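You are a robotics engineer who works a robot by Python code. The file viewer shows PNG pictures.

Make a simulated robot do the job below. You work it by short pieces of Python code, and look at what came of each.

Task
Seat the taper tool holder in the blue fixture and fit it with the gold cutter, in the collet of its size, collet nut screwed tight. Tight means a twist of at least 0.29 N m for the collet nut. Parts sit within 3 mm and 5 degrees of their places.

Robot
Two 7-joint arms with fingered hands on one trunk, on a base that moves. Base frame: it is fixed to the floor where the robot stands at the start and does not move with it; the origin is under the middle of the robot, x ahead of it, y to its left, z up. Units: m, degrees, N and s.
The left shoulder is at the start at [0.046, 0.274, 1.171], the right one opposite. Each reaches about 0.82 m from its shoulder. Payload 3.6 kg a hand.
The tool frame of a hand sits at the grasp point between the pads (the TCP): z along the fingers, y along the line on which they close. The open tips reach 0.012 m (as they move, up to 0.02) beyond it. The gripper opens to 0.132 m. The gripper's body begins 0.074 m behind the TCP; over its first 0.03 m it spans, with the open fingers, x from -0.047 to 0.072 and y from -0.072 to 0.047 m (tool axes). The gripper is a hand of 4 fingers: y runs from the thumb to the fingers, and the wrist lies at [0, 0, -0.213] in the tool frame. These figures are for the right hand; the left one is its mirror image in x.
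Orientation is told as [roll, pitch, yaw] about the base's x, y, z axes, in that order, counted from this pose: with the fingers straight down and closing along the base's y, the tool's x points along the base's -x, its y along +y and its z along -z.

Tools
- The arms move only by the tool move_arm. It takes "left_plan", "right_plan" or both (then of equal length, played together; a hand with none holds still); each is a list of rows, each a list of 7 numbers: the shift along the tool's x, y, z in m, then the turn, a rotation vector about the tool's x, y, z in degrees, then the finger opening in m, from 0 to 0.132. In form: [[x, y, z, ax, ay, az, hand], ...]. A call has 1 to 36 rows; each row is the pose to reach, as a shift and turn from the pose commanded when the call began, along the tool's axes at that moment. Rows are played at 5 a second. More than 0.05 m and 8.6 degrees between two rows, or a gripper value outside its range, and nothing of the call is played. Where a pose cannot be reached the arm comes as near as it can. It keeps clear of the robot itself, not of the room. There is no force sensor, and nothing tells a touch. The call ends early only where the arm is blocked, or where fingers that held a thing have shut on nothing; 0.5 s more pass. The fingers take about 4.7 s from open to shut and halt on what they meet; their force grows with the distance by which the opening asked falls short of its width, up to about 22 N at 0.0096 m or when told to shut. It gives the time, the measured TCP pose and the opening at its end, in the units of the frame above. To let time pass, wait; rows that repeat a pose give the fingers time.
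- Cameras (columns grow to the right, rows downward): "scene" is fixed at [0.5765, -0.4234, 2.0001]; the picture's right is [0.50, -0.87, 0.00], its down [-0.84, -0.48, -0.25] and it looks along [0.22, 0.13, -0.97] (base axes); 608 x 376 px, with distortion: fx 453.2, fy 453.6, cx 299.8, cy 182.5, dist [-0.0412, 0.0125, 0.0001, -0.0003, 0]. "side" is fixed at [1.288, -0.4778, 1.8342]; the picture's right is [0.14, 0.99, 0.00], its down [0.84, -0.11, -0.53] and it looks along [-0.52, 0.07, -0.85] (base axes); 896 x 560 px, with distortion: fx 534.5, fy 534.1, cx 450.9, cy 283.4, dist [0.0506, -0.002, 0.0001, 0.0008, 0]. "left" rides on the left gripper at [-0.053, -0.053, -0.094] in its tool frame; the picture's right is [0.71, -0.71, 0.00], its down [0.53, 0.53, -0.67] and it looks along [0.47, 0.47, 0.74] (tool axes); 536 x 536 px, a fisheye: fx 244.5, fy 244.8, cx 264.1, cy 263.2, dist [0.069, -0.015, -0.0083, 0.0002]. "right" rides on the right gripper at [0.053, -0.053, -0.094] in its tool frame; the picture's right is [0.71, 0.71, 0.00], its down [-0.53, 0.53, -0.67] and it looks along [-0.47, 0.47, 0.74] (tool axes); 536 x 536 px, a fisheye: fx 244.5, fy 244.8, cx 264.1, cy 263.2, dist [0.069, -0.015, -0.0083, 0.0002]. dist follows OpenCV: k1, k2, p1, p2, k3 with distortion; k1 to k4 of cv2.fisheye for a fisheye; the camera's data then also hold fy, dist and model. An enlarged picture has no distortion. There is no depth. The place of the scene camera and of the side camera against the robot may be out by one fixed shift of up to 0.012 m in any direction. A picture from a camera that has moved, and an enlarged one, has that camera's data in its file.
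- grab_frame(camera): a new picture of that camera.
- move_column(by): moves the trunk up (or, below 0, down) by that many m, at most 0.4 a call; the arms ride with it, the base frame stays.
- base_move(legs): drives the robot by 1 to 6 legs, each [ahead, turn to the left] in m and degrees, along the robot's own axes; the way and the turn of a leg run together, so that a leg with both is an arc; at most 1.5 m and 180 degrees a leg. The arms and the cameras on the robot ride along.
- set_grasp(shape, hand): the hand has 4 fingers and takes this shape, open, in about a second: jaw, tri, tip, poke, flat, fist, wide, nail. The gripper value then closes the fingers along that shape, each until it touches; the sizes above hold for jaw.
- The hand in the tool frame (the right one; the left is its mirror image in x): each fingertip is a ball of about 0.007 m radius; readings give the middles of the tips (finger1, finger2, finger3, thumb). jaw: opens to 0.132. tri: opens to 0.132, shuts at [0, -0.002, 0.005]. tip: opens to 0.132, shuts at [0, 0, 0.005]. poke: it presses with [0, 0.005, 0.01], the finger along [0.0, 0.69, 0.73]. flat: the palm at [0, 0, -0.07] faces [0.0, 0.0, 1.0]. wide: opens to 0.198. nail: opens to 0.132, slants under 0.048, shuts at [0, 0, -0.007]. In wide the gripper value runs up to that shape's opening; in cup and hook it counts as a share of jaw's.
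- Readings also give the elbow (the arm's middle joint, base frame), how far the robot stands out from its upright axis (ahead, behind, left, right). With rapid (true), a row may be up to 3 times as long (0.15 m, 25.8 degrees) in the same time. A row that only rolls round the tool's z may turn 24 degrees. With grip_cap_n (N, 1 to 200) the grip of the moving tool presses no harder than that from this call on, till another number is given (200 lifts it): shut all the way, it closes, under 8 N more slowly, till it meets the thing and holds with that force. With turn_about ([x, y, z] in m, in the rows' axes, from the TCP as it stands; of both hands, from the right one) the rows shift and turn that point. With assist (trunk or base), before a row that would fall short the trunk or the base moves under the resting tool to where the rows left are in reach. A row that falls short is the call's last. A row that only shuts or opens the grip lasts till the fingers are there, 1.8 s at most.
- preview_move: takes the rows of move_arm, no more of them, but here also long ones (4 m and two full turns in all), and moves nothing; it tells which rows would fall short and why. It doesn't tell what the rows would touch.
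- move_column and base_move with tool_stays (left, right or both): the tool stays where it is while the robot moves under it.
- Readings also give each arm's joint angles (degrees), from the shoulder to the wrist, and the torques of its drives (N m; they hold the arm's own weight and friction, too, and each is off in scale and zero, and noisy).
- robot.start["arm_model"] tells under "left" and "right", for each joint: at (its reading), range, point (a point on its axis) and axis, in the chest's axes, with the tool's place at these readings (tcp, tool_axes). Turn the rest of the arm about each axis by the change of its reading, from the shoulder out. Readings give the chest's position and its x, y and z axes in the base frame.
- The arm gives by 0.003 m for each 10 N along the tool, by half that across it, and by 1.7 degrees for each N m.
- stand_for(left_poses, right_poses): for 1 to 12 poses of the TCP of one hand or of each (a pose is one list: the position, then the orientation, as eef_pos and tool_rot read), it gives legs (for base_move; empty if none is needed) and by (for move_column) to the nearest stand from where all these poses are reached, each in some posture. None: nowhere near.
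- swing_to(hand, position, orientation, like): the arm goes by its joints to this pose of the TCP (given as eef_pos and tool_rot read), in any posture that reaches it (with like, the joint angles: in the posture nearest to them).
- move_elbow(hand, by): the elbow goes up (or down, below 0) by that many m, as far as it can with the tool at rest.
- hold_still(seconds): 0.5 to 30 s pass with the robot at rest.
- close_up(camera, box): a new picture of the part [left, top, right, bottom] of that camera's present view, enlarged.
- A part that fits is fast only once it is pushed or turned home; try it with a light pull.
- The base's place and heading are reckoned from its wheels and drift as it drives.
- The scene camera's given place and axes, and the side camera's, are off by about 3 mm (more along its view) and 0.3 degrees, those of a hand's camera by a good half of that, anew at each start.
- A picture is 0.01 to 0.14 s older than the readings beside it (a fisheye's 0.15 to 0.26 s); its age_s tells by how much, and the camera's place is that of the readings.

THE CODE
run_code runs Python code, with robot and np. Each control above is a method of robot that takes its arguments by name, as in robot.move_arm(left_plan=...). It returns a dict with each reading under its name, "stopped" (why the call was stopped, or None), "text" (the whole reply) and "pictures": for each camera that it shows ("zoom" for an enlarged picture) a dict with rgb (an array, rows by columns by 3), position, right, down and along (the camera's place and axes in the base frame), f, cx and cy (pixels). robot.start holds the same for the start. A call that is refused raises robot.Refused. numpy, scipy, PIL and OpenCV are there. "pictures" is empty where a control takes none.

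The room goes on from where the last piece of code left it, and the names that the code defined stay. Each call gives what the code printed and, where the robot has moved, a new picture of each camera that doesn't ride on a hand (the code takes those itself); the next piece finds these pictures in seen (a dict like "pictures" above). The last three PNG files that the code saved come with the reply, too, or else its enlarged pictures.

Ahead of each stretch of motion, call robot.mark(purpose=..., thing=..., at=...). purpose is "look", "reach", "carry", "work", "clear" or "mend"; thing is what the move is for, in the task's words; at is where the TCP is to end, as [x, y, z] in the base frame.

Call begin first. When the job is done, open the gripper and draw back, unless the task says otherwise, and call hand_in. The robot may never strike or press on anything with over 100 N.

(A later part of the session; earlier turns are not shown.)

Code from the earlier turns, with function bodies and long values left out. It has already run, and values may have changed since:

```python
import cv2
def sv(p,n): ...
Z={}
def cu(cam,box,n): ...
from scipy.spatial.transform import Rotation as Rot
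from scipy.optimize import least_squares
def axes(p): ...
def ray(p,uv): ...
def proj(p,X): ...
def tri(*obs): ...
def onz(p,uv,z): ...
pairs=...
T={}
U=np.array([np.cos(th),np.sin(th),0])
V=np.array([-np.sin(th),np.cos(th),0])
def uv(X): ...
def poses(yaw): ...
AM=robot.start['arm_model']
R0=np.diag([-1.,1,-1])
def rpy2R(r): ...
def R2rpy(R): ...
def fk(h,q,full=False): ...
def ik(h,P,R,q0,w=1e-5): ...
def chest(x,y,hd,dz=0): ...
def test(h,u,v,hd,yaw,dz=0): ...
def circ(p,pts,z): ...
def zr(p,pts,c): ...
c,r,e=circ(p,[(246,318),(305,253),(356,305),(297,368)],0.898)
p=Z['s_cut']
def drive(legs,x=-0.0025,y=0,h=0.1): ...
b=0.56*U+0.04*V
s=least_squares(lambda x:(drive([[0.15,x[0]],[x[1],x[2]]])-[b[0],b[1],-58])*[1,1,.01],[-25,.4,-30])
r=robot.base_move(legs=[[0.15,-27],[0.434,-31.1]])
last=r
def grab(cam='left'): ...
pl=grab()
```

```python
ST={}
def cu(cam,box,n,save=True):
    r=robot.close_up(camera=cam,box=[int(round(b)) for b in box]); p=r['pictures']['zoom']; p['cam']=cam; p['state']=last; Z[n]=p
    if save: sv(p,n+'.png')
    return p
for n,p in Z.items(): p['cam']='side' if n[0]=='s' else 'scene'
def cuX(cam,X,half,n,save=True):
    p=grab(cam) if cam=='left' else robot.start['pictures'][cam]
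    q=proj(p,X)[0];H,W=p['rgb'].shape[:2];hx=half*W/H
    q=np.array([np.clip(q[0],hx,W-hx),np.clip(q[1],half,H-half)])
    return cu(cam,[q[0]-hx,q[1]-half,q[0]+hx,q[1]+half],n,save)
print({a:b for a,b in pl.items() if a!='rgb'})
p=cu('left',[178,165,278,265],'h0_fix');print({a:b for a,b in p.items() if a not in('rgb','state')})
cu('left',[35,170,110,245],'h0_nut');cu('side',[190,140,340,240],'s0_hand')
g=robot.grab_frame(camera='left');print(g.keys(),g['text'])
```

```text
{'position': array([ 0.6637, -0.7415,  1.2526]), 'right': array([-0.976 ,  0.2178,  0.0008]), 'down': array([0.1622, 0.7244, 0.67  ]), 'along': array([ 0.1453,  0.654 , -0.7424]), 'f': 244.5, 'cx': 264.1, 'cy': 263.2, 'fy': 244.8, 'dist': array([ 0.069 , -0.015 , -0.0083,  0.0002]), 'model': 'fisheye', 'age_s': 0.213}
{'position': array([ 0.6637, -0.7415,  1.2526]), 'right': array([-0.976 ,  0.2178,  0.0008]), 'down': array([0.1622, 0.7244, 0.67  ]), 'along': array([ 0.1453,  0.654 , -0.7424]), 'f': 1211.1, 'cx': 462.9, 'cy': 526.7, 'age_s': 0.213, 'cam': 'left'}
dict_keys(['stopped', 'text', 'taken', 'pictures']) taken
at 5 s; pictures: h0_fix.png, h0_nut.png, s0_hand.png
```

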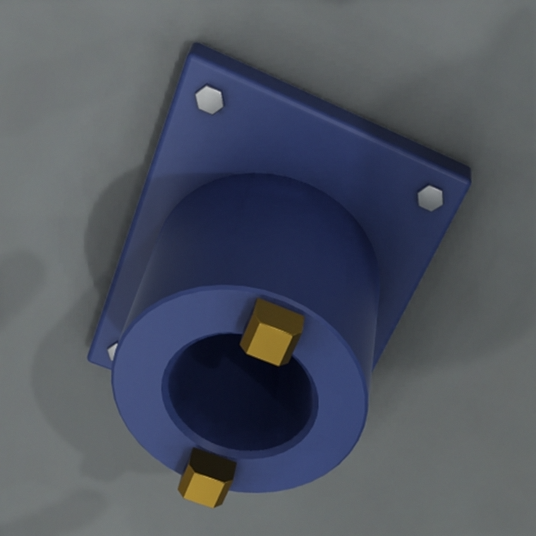

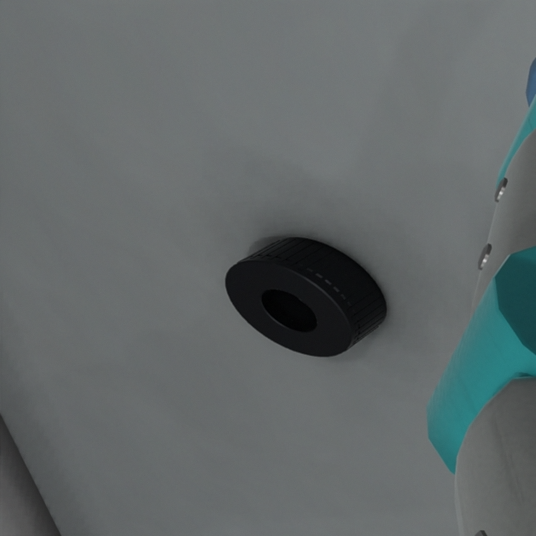

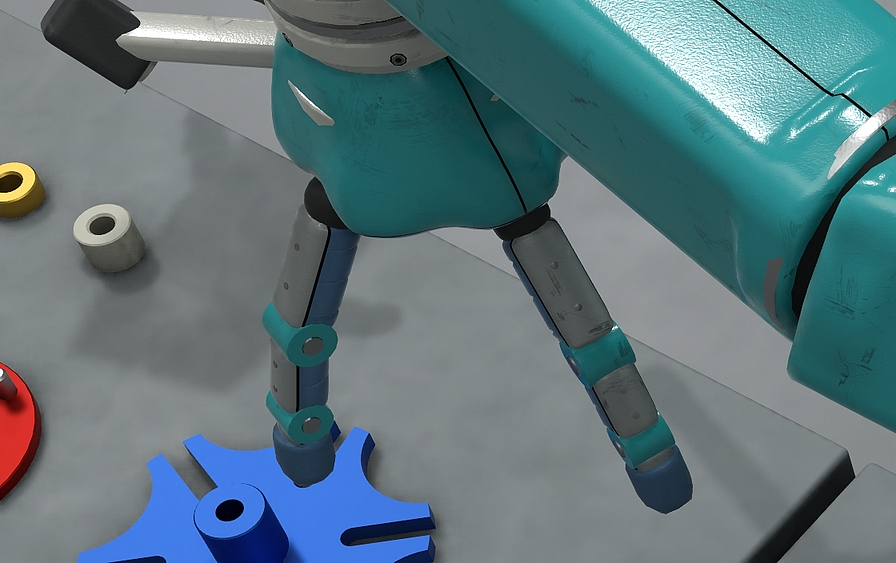

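```python
print(tri((Z['h0_fix'],(240,392)),(Z['s_fix'],(421,173))),tri((Z['h0_nut'],(288.5,310.5)),(Z['s_nut'],(301,311))))
cmd={'p':np.array(last['left_eef_pos']),'R':rpy2R(last['left_tool_rot']),'w':0.132}
LOG=[]
def show(r):
    ft=np.array(r['left_fingertips'])
    print('t',r['time'],'stopped',r['stopped'],'pos',r['left_eef_pos'],'rot',r['left_tool_rot'],'w',r['left_width'])
    print('  cmd',cmd['p'],R2rpy(cmd['R']).round(2),'err mm',((np.array(r['left_eef_pos'])-cmd['p'])*1000).round(1))
    print('  tips',r['left_fingertips']);print('  q',r['left_joint angles'],'tau',r['left_joint torques'],'chest',r['chest position'])
def rows_of(ps):
    return [[*(cmd['R'].T@(p-cmd['p'])),*Rot.from_matrix(cmd['R'].T@R).as_rotvec(degrees=True),w] for p,R,w in ps]
def play(ps,**kw):
    global last
    rows=[[float(x) for x in r] for r in rows_of(ps)]
    r=robot.move_arm(left_plan=rows,**kw);last=r
    cmd.update(p=np.array(ps[-1][0]),R=ps[-1][1],w=ps[-1][2]);LOG.append((dict(cmd),{k:v for k,v in r.items() if k!='pictures'}))
    show(r)
    extra=[l for l in r['text'].split('\n') if not any(l.startswith(s) for s in('time','left_','right_','trunk','robot x','stands','chest'))]
    if extra: print('  TEXT',extra)
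    return r
def path(wps,yaw=None,w=None,step=0.035,astep=7.0,ease=True,n=None,R=None,rad=0.03,frac=(0,1)):
    P=[cmd['p']]+[np.array(x,float) for x in wps]
    pts=[P[0]]
    for i in range(1,len(P)-1):
        a,b,c=P[i-1],P[i],P[i+1];ra=min(rad,0.45*np.linalg.norm(a-b));rc=min(rad,0.45*np.linalg.norm(c-b))
        A=b+(a-b)/np.linalg.norm(a-b)*ra;B=b+(c-b)/np.linalg.norm(c-b)*rc
        pts+=[(1-t)**2*A+2*t*(1-t)*b+t*t*B for t in np.linspace(0,1,12)]
    pts=np.array(pts+[P[-1]]);s=np.r_[0,np.cumsum(np.linalg.norm(np.diff(pts,axis=0),axis=1))];L=s[-1]
    R1=R if R is not None else (cmd['R'] if yaw is None else rpy2R([0,0,yaw]))
    rv=Rot.from_matrix(cmd['R'].T@R1).as_rotvec();ang=np.degrees(np.linalg.norm(rv))
    if n is None: n=int(max(1,np.ceil(max(L/step,ang/astep/(frac[1]-frac[0]))*(1.25 if ease else 1))))
    t=np.arange(1,n+1)/n
    if ease: t=0.5*t+0.5*(3*t**2-2*t**3)
    w1=cmd['w'] if w is None else w;out=[]
    for x in t:
        g=np.clip((x-frac[0])/(frac[1]-frac[0]),0,1)
        out.append((np.array([np.interp(x*L,s,pts[:,k]) for k in range(3)]) if L>0 else pts[-1],cmd['R']@Rot.from_rotvec(rv*g).as_matrix(),cmd['w']+(w1-cmd['w'])*g))
    return out
ps=path([[1.032,-0.2835,1.075]],yaw=11,w=0.085)
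print(len(ps),robot.preview_move(left_plan=[[float(x) for x in r] for r in rows_of(ps)])['text'])
robot.mark(purpose='reach',thing='taper tool holder',at=[1.032,-0.2835,0.992])
play(ps[:7]);rest=ps[7:]
sv(grab(),'l.png');cuX('left',T['fixtop']-[0,0,0.03],60,'h1_fix')
```

```text
(array([ 0.776 , -0.5464,  0.9537]), [np.float64(0.05), np.float64(0.05)]) (array([ 1.085 , -0.6518,  0.896 ]), [np.float64(5.38), np.float64(5.38)])
19 every row is in reach
left fingertips at the last pose, as now bent (base frame): [[1.104, -0.269, 1.071], [1.018, -0.211, 1.071], [0.96, -0.297, 1.071], [1.046, -0.354, 1.071]]
t 7.1 stopped None pos [0.7983, -0.5374, 1.1318] rot [0.2, 0.0, -34.3] w 0.116
  cmd [ 0.7978 -0.5374  1.1308] [  0.01   0.07 -34.43] err mm [ 0.5 -0.   1. ]
  tips [[-0.0645, 0.0008, 0.0061], [-0.0001, 0.0638, 0.0052], [0.0639, -0.0004, 0.0059], [0.0001, -0.0645, 0.0057]]
  q [106.6, 56.1, -67.6, 109.8, -63.0, 98.1, 13.2] tau [10.79, 4.04, 4.79, -0.31, -0.05, 0.13, 0.22] chest [0.4812, -0.3061, 1.1436]
  TEXT ["left joints allow a turn about the tool's z of: [190.0, -200.0]"]
at 7 s; pictures: scene, side, l.png, h1_fix.png
```

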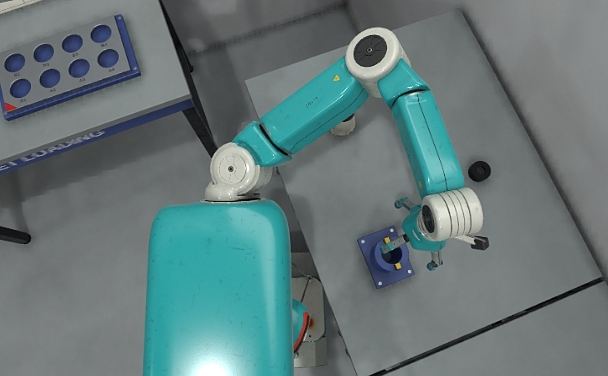

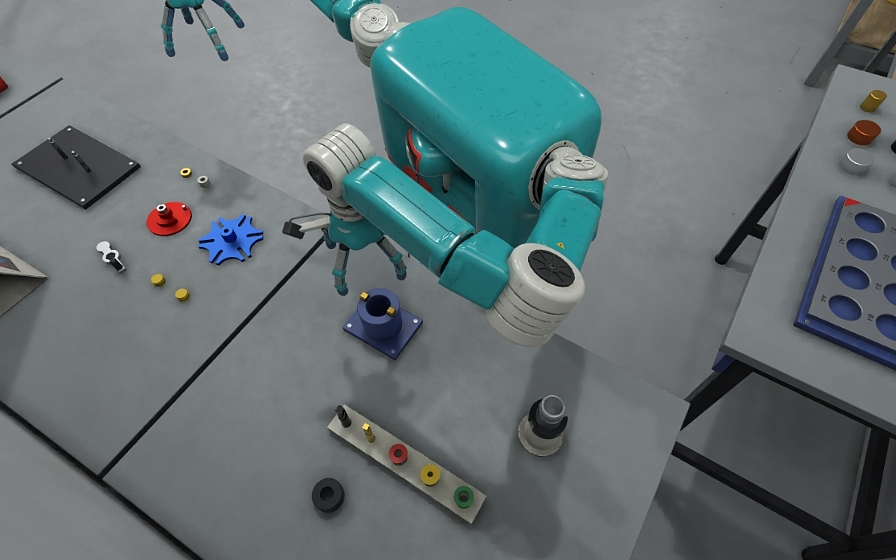

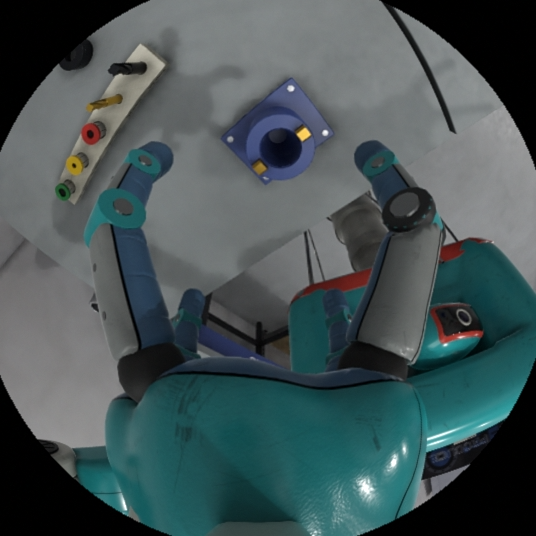

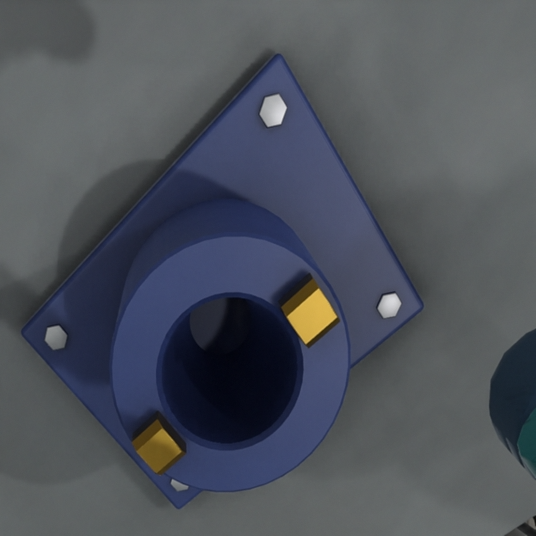

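```python
cu('left',[75,40,175,140],'h1_cut');cu('left',[40,115,130,205],'h1_col')
Z['h1']=grab();Z['h1']['cam']='left';Z['h1']['state']=last
play(rest)
Z['h2']=grab();Z['h2']['cam']='left';Z['h2']['state']=last;sv(Z['h2'],'l.png')
```

```text
t 10.0 stopped None pos [1.0324, -0.2825, 1.0755] rot [-0.2, -0.2, 11.2] w 0.0847
  cmd [ 1.032  -0.2835  1.075 ] [ 0.  0. 11.] err mm [0.4 1.  0.5]
  tips [[-0.0487, -0.0004, 0.0051], [-0.0004, 0.0491, 0.0049], [0.0483, 0.0, 0.0048], [0.0, -0.049, 0.0052]]
  q [84.6, 120.2, -71.1, 124.0, -66.2, 92.1, 2.6] tau [3.26, 3.25, 4.79, 0.17, -0.04, 0.16, 0.27] chest [0.4818, -0.3058, 1.1428]
  TEXT ["left joints allow a turn about the tool's z of: [170.0, -170.0]"]
at 10 s; pictures: scene, side, h1_cut.png, h1_col.png, l.png
```

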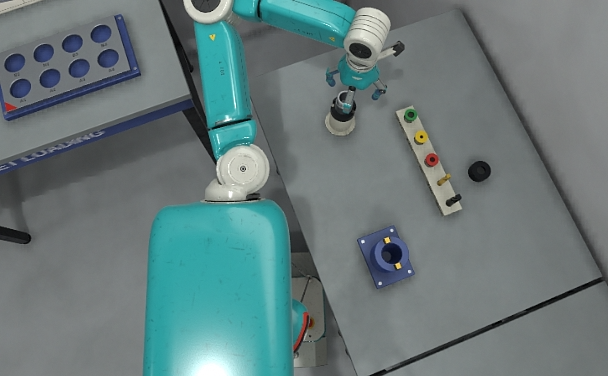

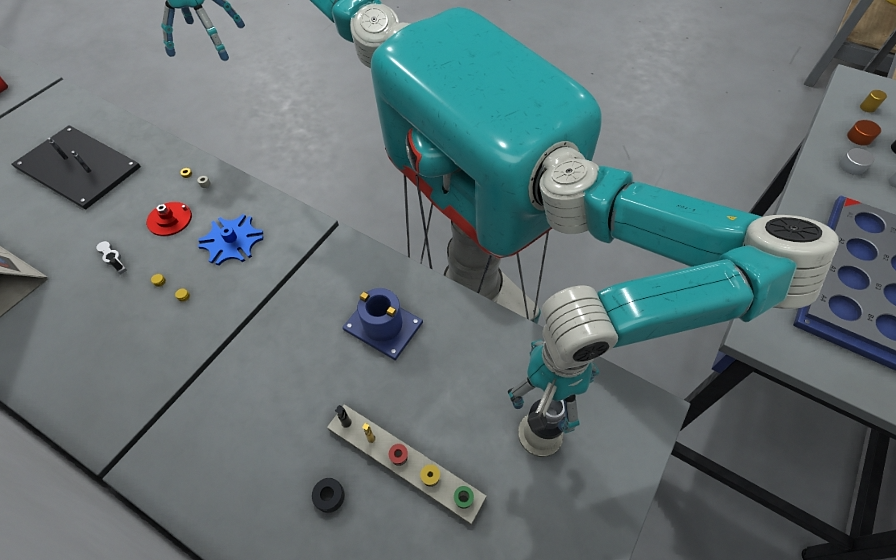

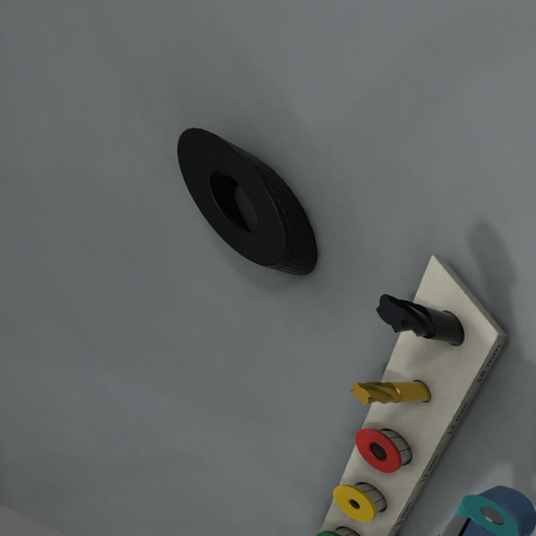

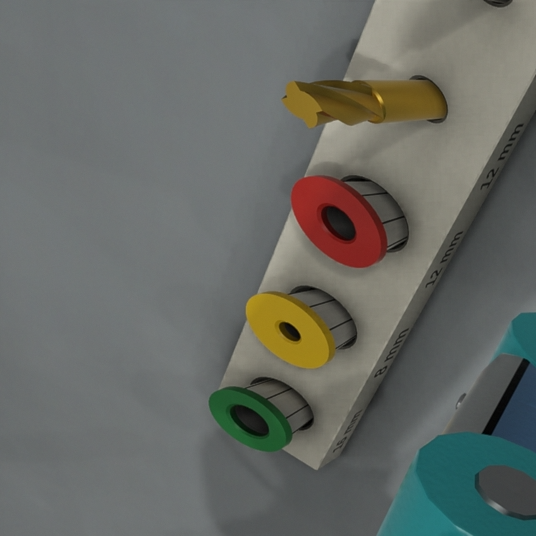

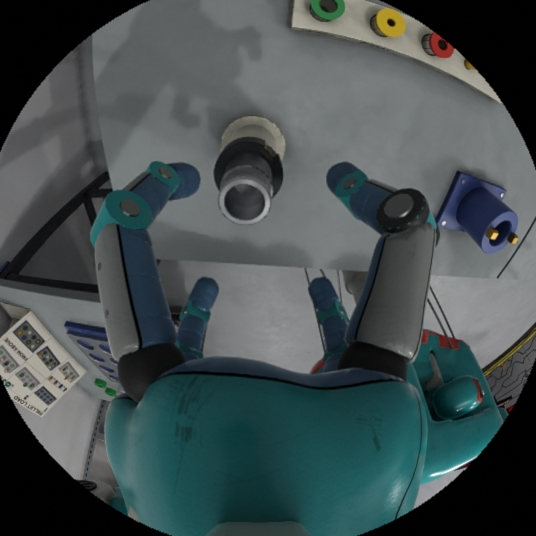

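```python
cu('left',[190,110,310,230],'h2_hold');cu('left',[438,165,520,255],'h2_fix');cu('left',[310,0,440,90],'h2_col')
```

```text
at 10 s; pictures: h2_hold.png, h2_fix.png, h2_col.png
```

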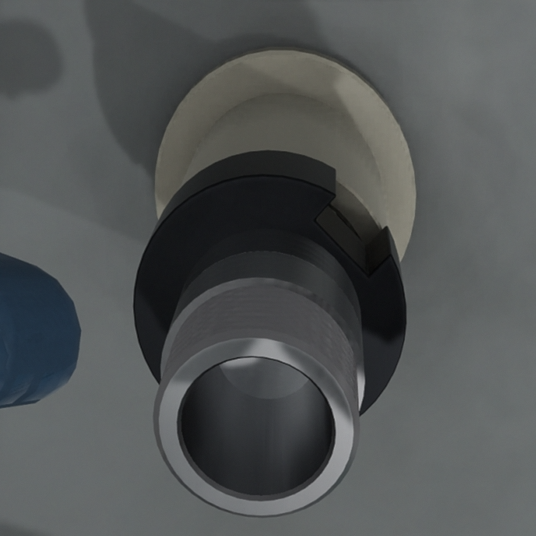

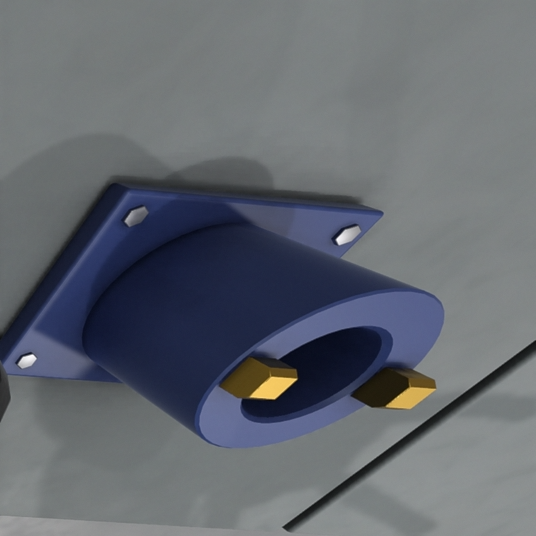

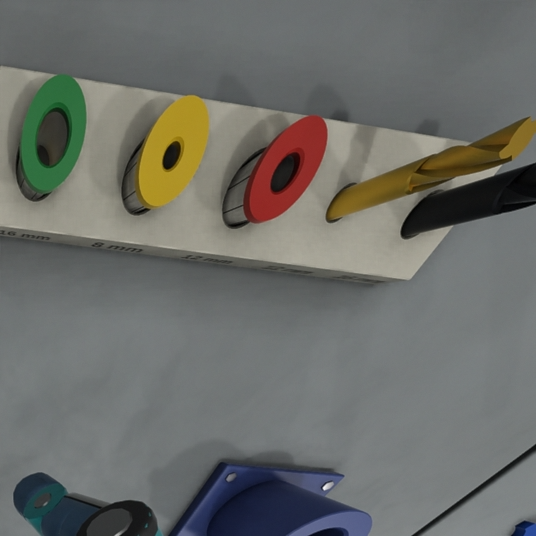

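```python
cu('side',[490,370,610,460],'s2_hand');cu('scene',[310,55,400,135],'c2_hand');cu('left',[160,140,370,330],'h2_tips')
```

```text
at 10 s; pictures: s2_hand.png, c2_hand.png, h2_tips.png
```

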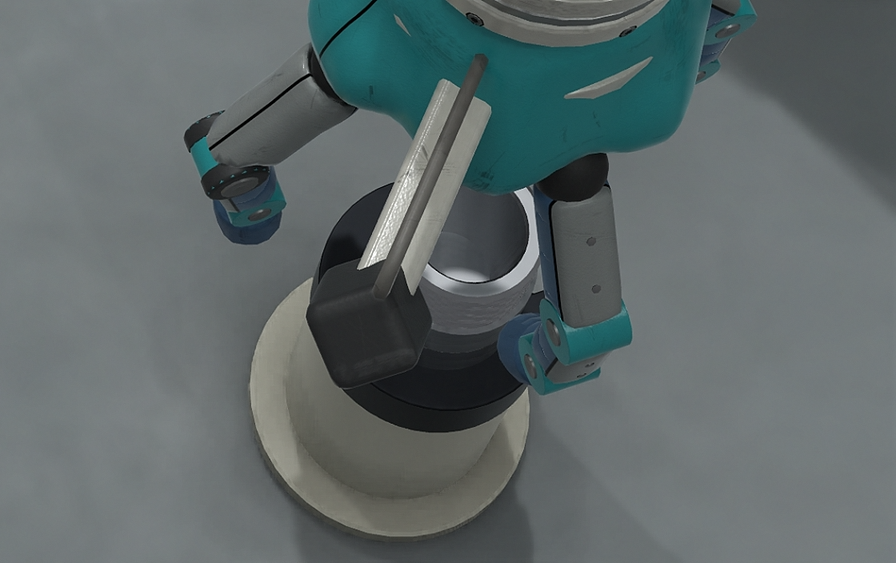

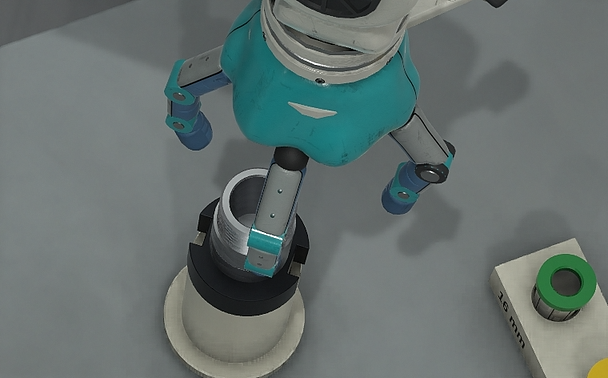

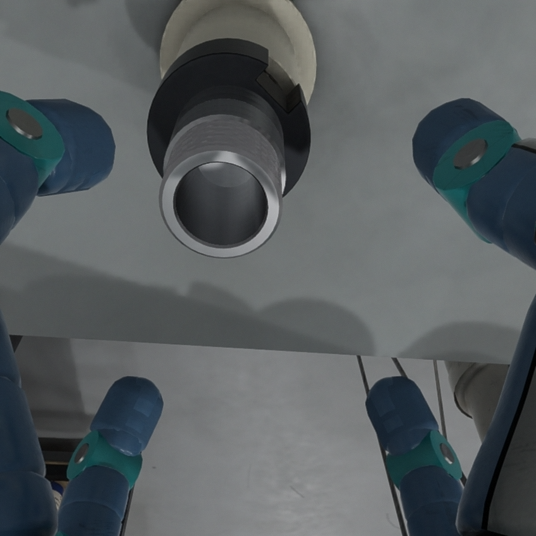

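```python
OBS=[]
for k,(a,b) in pairs.items(): OBS+=[(k,*a),(k,*b)]
OBS+=[('bolt4','c_fix',(271,307.5)),
('bolt1','h0_fix',(209.5,100)),('bolt4','h0_fix',(430.5,198.5)),('keyA','h0_fix',(269,346)),('keyB','h0_fix',(203,491)),('nut','h0_nut',(289,310)),
('bolt1','h1_fix',(273,110)),('bolt4','h1_fix',(389,305)),('bolt2','h1_fix',(56,337.5)),('keyA','h1_fix',(313,316)),('keyB','h1_fix',(159.5,451.5)),
('nut','h1_cut',(234.5,202)),('rackc1','h1_cut',(434,254)),('red','h1_col',(338,221.5)),('yellow','h1_col',(289.5,330)),('green','h1_col',(249.5,418.5)),('gold','h1_col',(301,104)),('goldbase','h1_col',(428,99.5)),
('holdtop','h2_hold',(256.5,432)),('bolt2','h2_fix',(136,216.5)),('bolt1','h2_fix',(347.5,235.5)),('bolt3','h2_fix',(27,360)),('keyB','h2_fix',(274.5,388)),('keyA','h2_fix',(412,397.5)),
('green','h2_col',(54.5,136)),('yellow','h2_col',(173.5,152.5)),('red','h2_col',(287.5,170)),('gold','h2_col',(519,139))]
TIP=[('h2_tips',0,(68,145)),('h2_tips',3,(460,145)),('h2_tips',1,(132,407)),('h2_tips',2,(397,407)),
('c2_hand',1,(196,134)),('c2_hand',3,(397.5,198)),('s2_hand',3,(252,217)),('s2_hand',0,(525,343)),('s0_hand',0,(306,459)),('s0_hand',1,(665,485))]
def state_key(p): return p['state']['time']
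def corr(p,cal=None,st=True):
    cal=cal or CAL;q={k:v for k,v in p.items()};M=axes(p);o=np.array(p['position'],float)
    if p['cam']=='left':
        x=cal['left'];o=o+M@x[:3];M=M@Rot.from_rotvec(x[3:]).as_matrix()
        k=state_key(p)
        if st and k in cal:
            x=cal[k];c=np.array(p['state']['left_eef_pos']);Rr=Rot.from_rotvec(x[3:]).as_matrix();o=c+Rr@(o-c)+x[:3];M=Rr@M
    else:
        x=cal[p['cam']];o=o+M@x[:3];M=M@Rot.from_rotvec(x[3:]).as_matrix()
        x=cal['common'];c=np.array([0.48,-0.3,0.9]);Rr=Rot.from_rotvec(x[3:]).as_matrix();o=c+Rr@(o-c)+x[:3];M=Rr@M
    q.update(position=o,right=M[:,0],down=M[:,1],along=M[:,2]);return q
def tool(s,cal=None):
    P=np.array(s['left_eef_pos']);R=rpy2R(s['left_tool_rot'])
    if cal and s['time'] in cal: x=cal[s['time']];P=P+x[:3];R=Rot.from_rotvec(x[3:]).as_matrix()@R
    return P,R
d2r=np.pi/180
def bundle(verbose=True):
    global CAL,W
    sts=sorted({state_key(Z[n]) for _,n,_ in OBS if Z[n]['cam']=='left'}|{state_key(Z[n]) for n,_,_ in TIP})
    sig={'left':[.0012]*3+[.15*d2r]*3,'side':[.003,.003,.005]+[.3*d2r]*3,'scene':[.003,.003,.005]+[.3*d2r]*3,'common':[.015,.015,.008,.05*d2r,.05*d2r,2*d2r]}
    for s in sts: sig[s]=[.0003]*3+[.1*d2r]*3
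    ks=list(sig);pn=sorted({k for k,_,_ in OBS});sg=np.concatenate([sig[k] for k in ks])
    def un(x):
        y=x[:len(sg)]*sg;return {k:y[6*i:6*i+6] for i,k in enumerate(ks)},{k:x[len(sg)+3*i:len(sg)+3*i+3]*1e-3 for i,k in enumerate(pn)}
    def f(x):
        cal,P=un(x);cc={n:corr(Z[n],cal) for n in {n for _,n,_ in OBS}|{n for n,_,_ in TIP}};r=[x[:len(sg)]]
        for k,n,q in OBS: r.append((proj(cc[n],P[k])[0]-q)/1.2)
        for n,i,q in TIP:
            s=Z[n]['state'];Pp,Rr=tool(s,cal);X=Pp+Rr@np.array(s['left_fingertips'][i]);dd=(X-cc[n]['position'])@cc[n]['along']
            r.append((proj(cc[n],X)[0]-q)*dd/cc[n]['f']/0.0008)
        return np.concatenate(r)
    x0=np.r_[np.zeros(len(sg)),np.concatenate([tri(*[(Z[n],q) for kk,n,q in OBS if kk==k])[0]*1e3 for k in pn])]
    s=least_squares(f,x0,method='lm');CAL,W=un(s.x);cov=np.linalg.inv(s.jac.T@s.jac);sd=np.sqrt(np.diag(cov))
    if verbose:
        for k in ks: print(k,CAL[k][:3]*1e3,CAL[k][3:]/d2r)
        for i,k in enumerate(pn): print(k,W[k],sd[len(sg)+3*i:len(sg)+3*i+3].round(2))
        rr=s.fun[len(sg):].reshape(-1,2)
        print('rms',np.sqrt((rr**2).mean()),[(o[:2],r.round(1)) for o,r in zip(OBS+TIP,rr) if np.abs(r).max()>1.5])
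bundle()
```

```text
left [1.8201 0.0195 1.2035] [-0.145  -0.0038  0.2598]
side [ 0.6348 -1.0835 -0.1612] [ 0.1737 -0.1747  0.0125]
scene [ 0.8421 -0.3489  4.2326] [-0.1107 -0.3092  0.2521]
common [ 6.2113  9.6106 -5.4323] [0.0024 0.0133 0.6087]
4.6 [-0.0968  0.2465  0.2409] [ 0.0993 -0.0841 -0.0304]
7.1 [ 0.2729 -0.3982 -0.487 ] [-0.0735 -0.0429  0.0069]
10.0 [-0.1786  0.1479  0.2537] [-0.101   0.1244 -0.0483]
black [ 0.9743 -0.6105  0.9515] [0.56 0.56 1.05]
bolt1 [ 0.7747 -0.6026  0.875 ] [0.54 0.59 0.95]
bolt2 [ 0.8422 -0.5184  0.8748] [0.56 0.55 0.97]
bolt3 [ 0.7817 -0.4698  0.875 ] [0.67 0.59 1.17]
bolt4 [ 0.7141 -0.5539  0.8753] [0.55 0.66 1.32]
fixtop [ 0.7784 -0.5363  0.946 ] [0.65 0.58 1.28]
gold [ 1.0091 -0.5676  0.9509] [0.51 0.51 0.72]
goldbase [ 1.0089 -0.5676  0.8805] [0.6  0.59 0.97]
green [ 1.1274 -0.42    0.9024] [0.66 0.61 1.07]
holdtop [ 1.0334 -0.2671  1.0133] [0.49 0.5  0.93]
keyA [ 0.759  -0.5605  0.9584] [0.45 0.48 0.78]
keyB [ 0.7978 -0.5121  0.958 ] [0.44 0.46 0.77]
nut [ 1.0916 -0.6437  0.8862] [0.67 0.69 0.99]
rackc1 [ 0.978  -0.6452  0.8794] [0.64 0.67 1.09]
red [ 1.0465 -0.5212  0.9031] [0.57 0.55 0.85]
yellow [ 1.087  -0.4706  0.903 ] [0.63 0.6  0.98]
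rms 0.6101586928107441 [(('nut', 'h0_nut'), array([-1.6, -0.4])), (('gold', 'h1_col'), array([ 2. , -0.4])), (('gold', 'h2_col'), array([ 1.6, -0.3])), (('h2_tips', 0), array([1.6, 0.8])), (('s2_hand', 3), array([-0.7, -1.8]))]
at 10 s; pictures: none, as the robot has not moved
```

```python
from scipy.ndimage import map_coordinates,gaussian_filter
def ring(c,r,n=72,ax=None,a0=0,a1=360):
    ax=np.array([0,0,1.]) if ax is None else np.array(ax)/np.linalg.norm(ax)
    e1=np.array([1.,0,0]);e1=e1-ax*(e1@ax);e1/=np.linalg.norm(e1);e2=np.cross(ax,e1);t=np.radians(np.linspace(a0,a1,n))
    return np.array(c)+r*(np.outer(np.cos(t),e1)+np.outer(np.sin(t),e2))
def overlay(n,curves,pts=(),out='o.png',sc=2,gam=0.7):
    p=corr(Z[n]);im=(255*(Z[n]['rgb']/255.)**gam).astype(np.uint8);im=cv2.resize(im,None,fx=sc,fy=sc,interpolation=cv2.INTER_CUBIC)
    for c in curves:
        for q in proj(p,c): cv2.circle(im,tuple(int(round(v)) for v in (q+0.5)*sc-0.5),1,(0,255,0),-1)
    for X in pts:
        q=proj(p,X)[0];cv2.drawMarker(im,tuple(int(round(v)) for v in (q+0.5)*sc-0.5),(255,0,255),cv2.MARKER_CROSS,12,1)
    sv(im,out)
def edges(n,curve,rng=5,thr=3):
    p=corr(Z[n]);im=gaussian_filter(Z[n]['rgb'].astype(float),(0.7,0.7,0));q=proj(p,curve);t=np.gradient(q,axis=0);t/=np.linalg.norm(t,axis=1)[:,None];nn=np.c_[-t[:,1],t[:,0]]
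    s=np.arange(-rng,rng+.01,0.25);out=[]
    for a,b in zip(q,nn):
        L=a+s[:,None]*b
        if L.min()<0 or L[:,0].max()>im.shape[1]-1 or L[:,1].max()>im.shape[0]-1: continue
        v=np.array([map_coordinates(im[:,:,k],[L[:,1],L[:,0]],order=1) for k in range(3)]);g=gaussian_filter(np.linalg.norm(np.gradient(v,0.25,axis=1),axis=0),2);i=g.argmax()
        if g[i]>thr and 0<i<len(s)-1: out.append(L[i])
    return np.array(out)
def rcirc(n,px,z):
    p=corr(Z[n]);P=np.array([onz(p,q,z)[:2] for q in px]);c0=P.mean(0)
    s=least_squares(lambda x:(np.linalg.norm(P-x[:2],axis=1)-x[2])*1e3,[*c0,np.linalg.norm(P-c0,axis=1).mean()],loss='cauchy',f_scale=0.1,x_scale=1e-3);return s.x,round(float(np.median(np.abs(s.fun))),3)
H=W['holdtop']
for n in ['h2_hold','s_hold','c_hold']: print(n,rcirc(n,edges(n,ring(H,0.0149)),H[2]))
F=W['fixtop']
for n in ['h0_fix','h1_fix','h2_fix','s_fix','c_fix']: print(n,rcirc(n,edges(n,ring(F,0.0242),3),F[2]))
p=corr(Z['h2_hold'])
z=zr(p,[(334,194),(392,255),(406,315),(134,295),(260,175),(175,208),(385,385),(150,370)],H[:2]);print(z)
for n,qs in [('h2_hold',[(334,194),(392,255),(316,221),(366,277)]),('s_hold',[(372,238),(397,293),(585,231),(393,232),(415,287)])]:
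  for q in qs:
    d=onz(corr(Z[n]),q,z[0][0])[:2]-H[:2];print(np.degrees(np.arctan2(d[1],d[0])),np.linalg.norm(d))
for a,b in [('keyA','keyB'),('bolt1','bolt2'),('bolt4','bolt3')]:
    d=W[b]-W[a];print(np.degrees(np.arctan2(d[1],d[0])))
overlay('h2_hold',[ring(H,0.0149),ring(H-[0,0,0.052],0.0315),ring(H-[0,0,0.067],0.0315),ring(H-[0,0,0.022],0.02)])
```

```text
h2_hold (array([ 1.0335, -0.267 ,  0.0148]), 0.025)
s_hold (array([ 1.0329, -0.2671,  0.0149]), 0.029)
c_hold (array([ 1.0333, -0.267 ,  0.0149]), 0.037)
h0_fix (array([ 0.7784, -0.5368,  0.0242]), 0.058)
h1_fix (array([ 0.7783, -0.5359,  0.0244]), 0.029)
h2_fix (array([ 0.7785, -0.5361,  0.0244]), 0.044)
s_fix (array([ 0.7781, -0.5364,  0.0244]), 0.045)
c_fix (array([ 0.7785, -0.5362,  0.0244]), 0.042)
(array([0.9613, 0.031 ]), np.float64(0.00017680988718867888))
-62.596024525201756 0.030914521246393423
-95.60379747265881 0.031204901838883116
-60.641220572296334 0.02445503029524388
-99.06322788304873 0.024140598032860908
-96.24406647236383 0.031006860230148325
-63.38046987457544 0.030089324113984312
85.81741408706661 0.031452723722470856
-100.1672145138573 0.024763101562791247
-59.87158000586505 0.024709862189781155
51.321507694431716
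51.289790083855145
51.18278104226063
at 10 s; pictures: o.png
```

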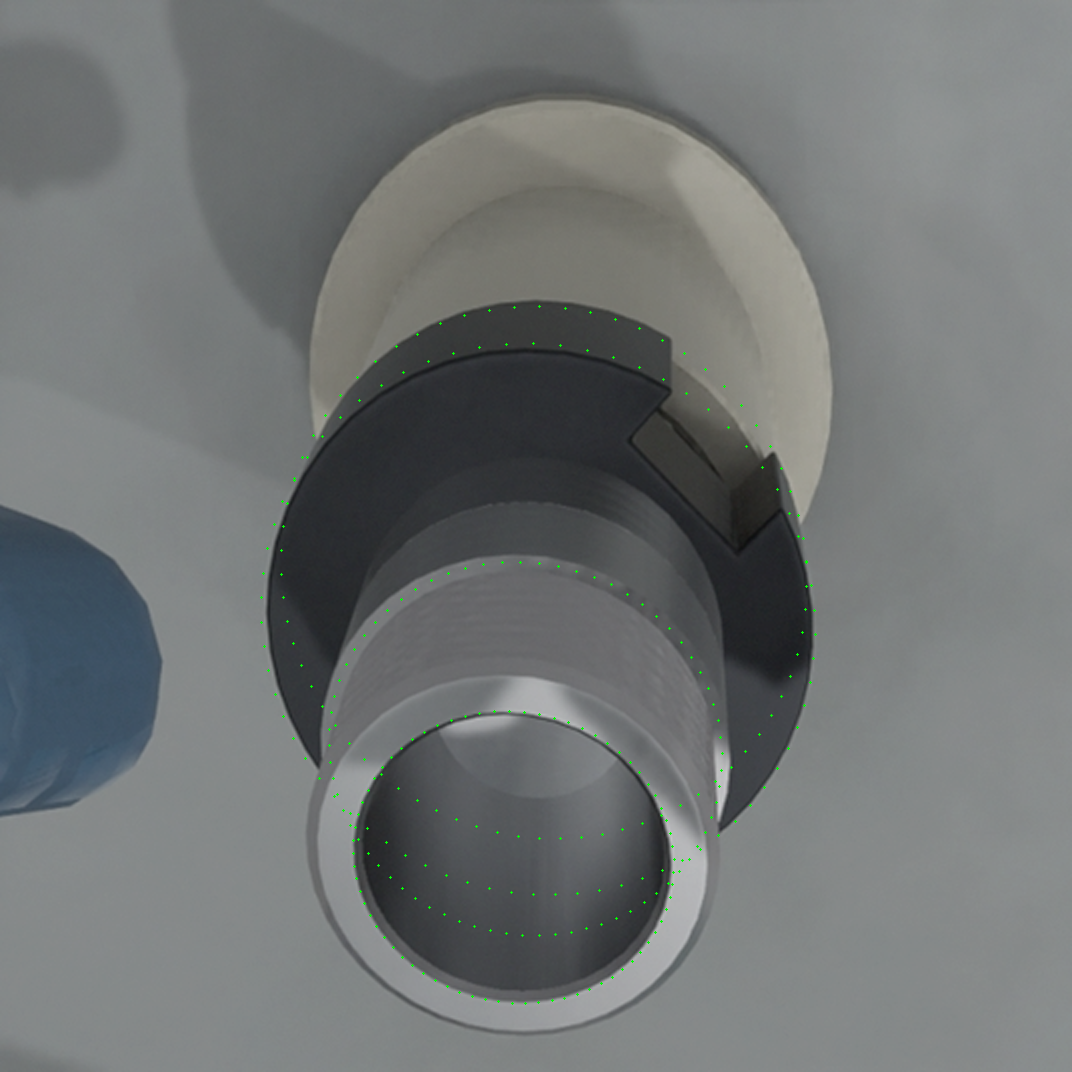

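```python
robot.mark(purpose='reach',thing='taper tool holder',at=[1.0332,-0.2674,0.985])
ps=path([[1.0332,-0.2674,1.035],[1.0332,-0.2674,0.985]],w=0.056,step=0.016)
ps+=[(ps[-1][0],ps[-1][1],0.0)]
play(ps)
def hand(n):
    Z[n]=grab();Z[n]['cam']='left';Z[n]['state']=last;sv(Z[n],n+'.png');return Z[n]
hand('h3');cu('scene',[305,70,385,150],'c3_hand')
```

```text
t 13.3 stopped None pos [1.0314, -0.2649, 0.9853] rot [-0.3, -0.3, 10.9] w 0.038
  cmd [ 1.0332 -0.2674  0.985 ] [ 0.  0. 11.] err mm [-1.8  2.5  0.3]
  tips [[-0.0247, -0.0001, 0.0048], [0.0004, 0.0226, 0.0049], [0.0237, 0.0, 0.0049], [-0.0004, -0.0251, 0.0052]]
  q [80.6, 122.2, -86.0, 130.3, -76.6, 75.6, 1.7] tau [3.09, 4.4, 5.53, 0.0, -0.44, -0.29, 0.3] chest [0.4819, -0.3055, 1.1447]
  TEXT ["left joints allow a turn about the tool's z of: [170.0, -170.0]"]
at 13 s; pictures: scene, side, h3.png, c3_hand.png
```

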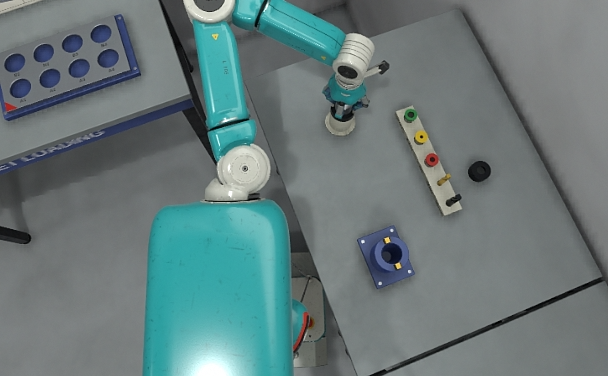

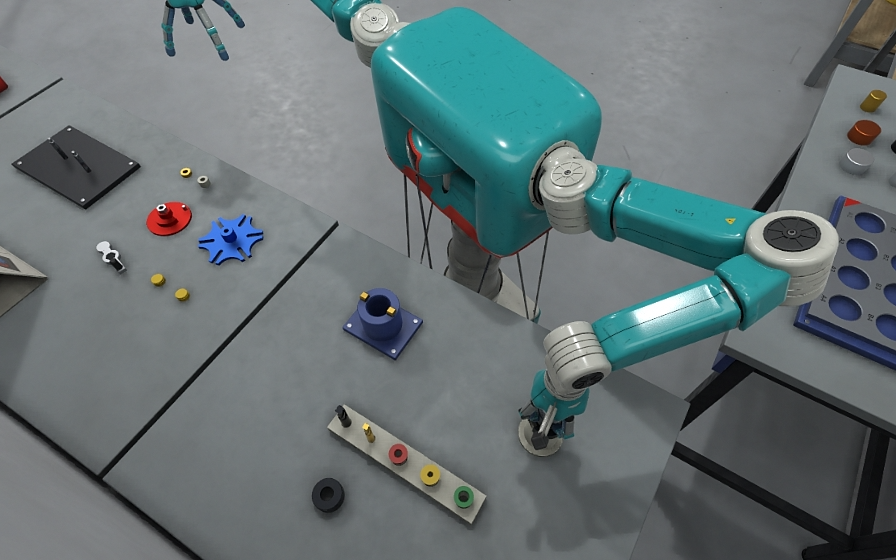

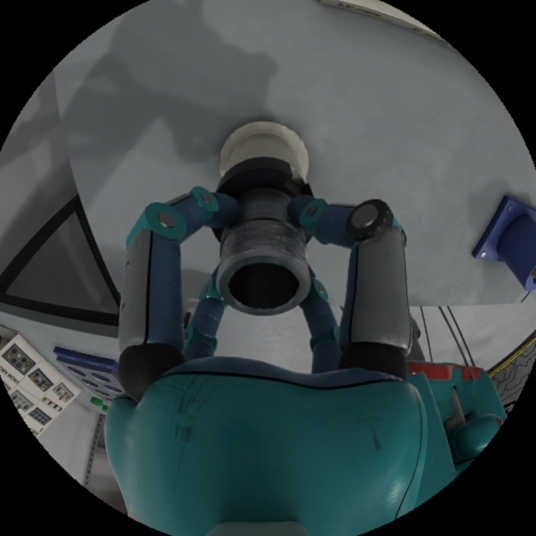

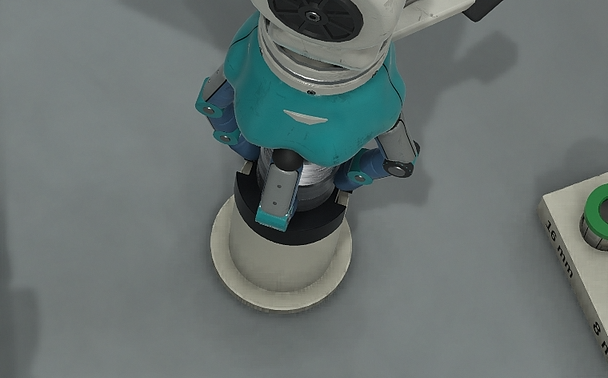

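```python
cu('left',[170,130,360,320],'h3_hold',False);cu('left',[465,195,535,295],'h3_fix',False)
robot.mark(purpose='carry',thing='taper tool holder',at=[0.7784,-0.5363,0.987])
play(path([[1.0325,-0.2665,1.10]],step=0.018))
cu('left',[170,130,360,320],'h4_hold');cu('scene',[310,60,390,140],'c4_hand');sv(np.hstack([Z['h3_hold']['rgb'],Z['h3_fix']['rgb']]),'o.png')
```

```text
t 15.5 stopped None pos [1.0327, -0.2662, 1.1004] rot [0.0, -0.1, 11.0] w 0.0381
  cmd [ 1.0325 -0.2665  1.1   ] [ 0.  0. 11.] err mm [0.2 0.3 0.4]
  tips [[-0.0247, -0.0001, 0.0048], [0.0004, 0.0226, 0.0049], [0.0234, -0.0004, 0.0046], [-0.0004, -0.0251, 0.0052]]
  q [91.1, 122.3, -72.6, 122.7, -64.4, 97.9, 0.9] tau [4.28, 1.94, 7.34, -1.17, -0.14, -0.01, 0.23] chest [0.4819, -0.3051, 1.1444]
  TEXT ["left joints allow a turn about the tool's z of: [170.0, -170.0]"]
at 16 s; pictures: scene, side, h4_hold.png, c4_hand.png, o.png
```

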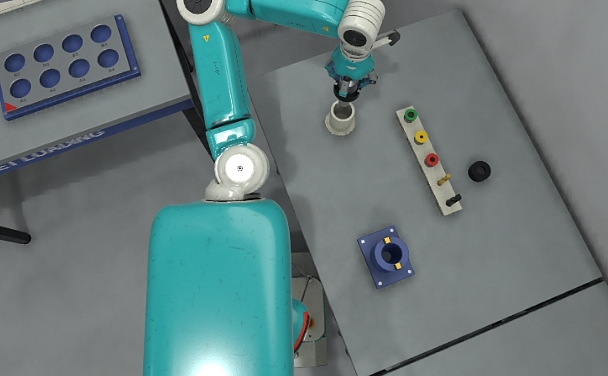

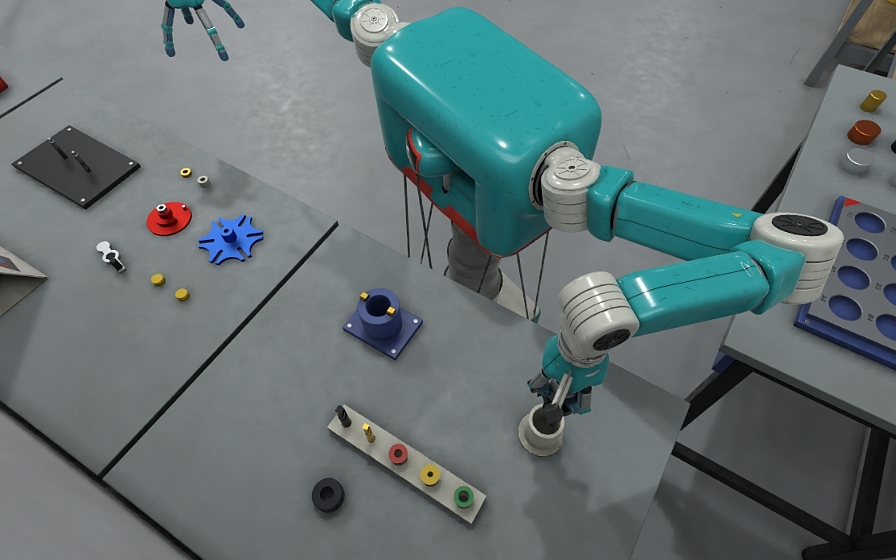

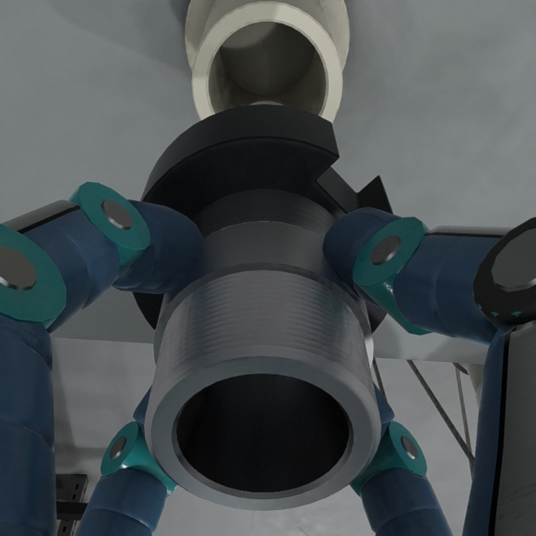

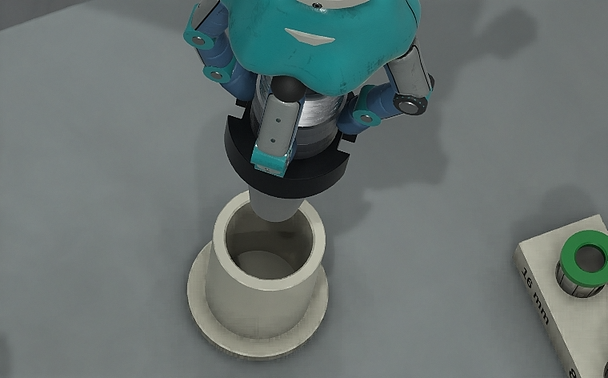

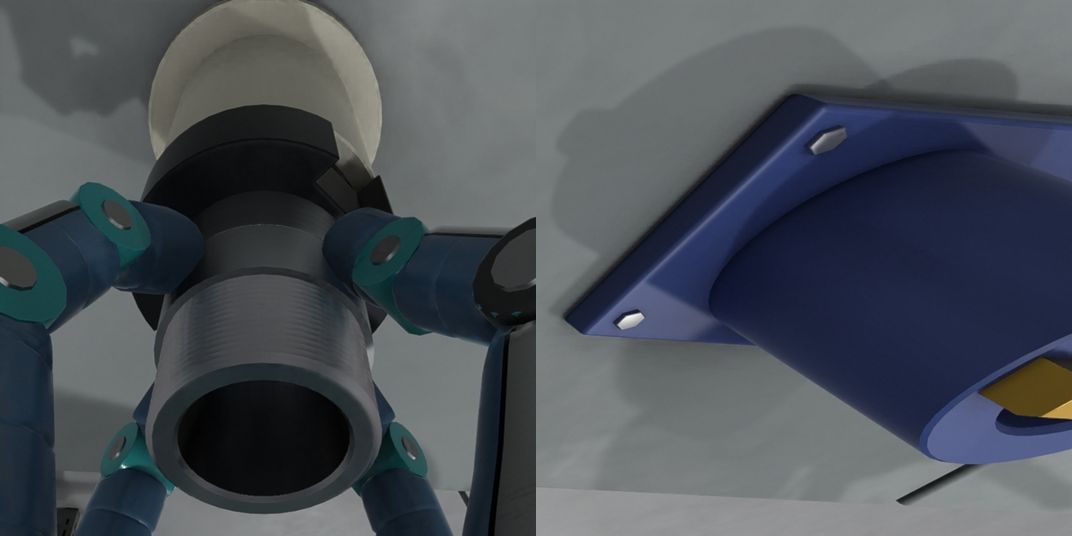

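```python
def circ3(n,px,r,z0):
    # centre of a level circle of known radius from one view
    p=corr(Z[n]);x,e=rcirc(n,px,z0);o=p['position'];return o+(np.array([x[0],x[1],z0])-o)*r/x[2],e
def intool(X,s=None):
    P,R=tool(s or last);return R.T@(X-P)
for n in ['h3_hold','h4_hold']:
    s=Z[n]['state'];z0=s['left_eef_pos'][2]+0.028
    c,e=circ3(n,[(177,435),(264,374 if n[1]=='4' else 380),(350,434),(264,493 if n[1]=='4' else 496)],0.0143,z0);print(n,c,intool(c,s))
c,e=circ3('h4_hold',[(171,437),(264,373),(354,436),(264,500)],0.0149,z0);print(c,intool(c))
p=corr(Z['h4_hold']);zf=c[2]-0.052
cf,e=circ3('h4_hold',[(338,157),(264,138),(200,150),(150,190),(133,295),(152,329),(385,320),(390,208)],0.031,zf);print('flange',cf,e,intool(cf))
a=onz(p,(338,157),cf[2]);b=onz(p,(315,180),cf[2])
for d in (a-cf,b-cf): print(np.degrees(np.arctan2(d[1],d[0])),np.linalg.norm(d))
a=onz(p,(333,123),cf[2]-.016);b=onz(p,(379,175),cf[2]-.016);d=(a+b)/2-cf;print(np.degrees(np.arctan2(d[1],d[0])))
print('taper end',zr(corr(Z['c4_hand']),[(251,203),(260,217),(276,222),(292,217),(302,203)],cf[:2]))
```

```text
h3_hold [ 1.0315 -0.267   1.0106] [ 0.0002 -0.0022 -0.0253]
h4_hold [ 1.0327 -0.2671  1.1264] [ 0.0002 -0.0009 -0.026 ]
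[ 1.0332 -0.2673  1.1274] [-0.0003 -0.0012 -0.027 ]
flange [ 1.0326 -0.2672  1.0767] 0.054 [ 0.0003 -0.001   0.0237]
-62.1025770333894 0.03092275647112828
-58.481925158173084 0.02485556608696475
-76.33103753324895
taper end (array([0.8843, 0.0425]), np.float64(0.005926021313749461))
at 16 s; pictures: none, as the robot has not moved
```

```python
F=np.array([0.7784,-0.5363,0.946])
off=rpy2R([0,0,-38.8])@np.array([0,-0.0011,0]);tg=F-off
play(path([[tg[0],tg[1],1.10],[tg[0],tg[1],1.005]],yaw=-38.8,step=0.03,frac=(0,0.75),rad=0.025))
cuX('left',F+[0,0,0.02],85,'h5_fix');cuX('side',F+[0,0,0.0],45,'s5_fix');cuX('scene',F,40,'c5_fix')
```

```text
t 19.8 stopped None pos [0.7786, -0.5358, 1.006] rot [0.1, 0.2, -38.8] w 0.0375
  cmd [ 0.7791 -0.5354  1.005 ] [  0.    0.  -38.8] err mm [-0.5 -0.4  1. ]
  tips [[-0.0247, -0.0001, 0.0048], [0.0005, 0.0244, 0.0055], [0.0235, 0.0006, 0.0054], [-0.0004, -0.0251, 0.0052]]
  q [95.7, 52.1, -75.4, 120.3, -77.5, 85.7, 16.5] tau [14.72, 6.02, 8.33, 0.33, -0.03, 0.08, 0.24] chest [0.4827, -0.3063, 1.1429]
  TEXT ["left joints allow a turn about the tool's z of: [190.0, -160.0]"]
at 20 s; pictures: scene, side, h5_fix.png, s5_fix.png, c5_fix.png
```

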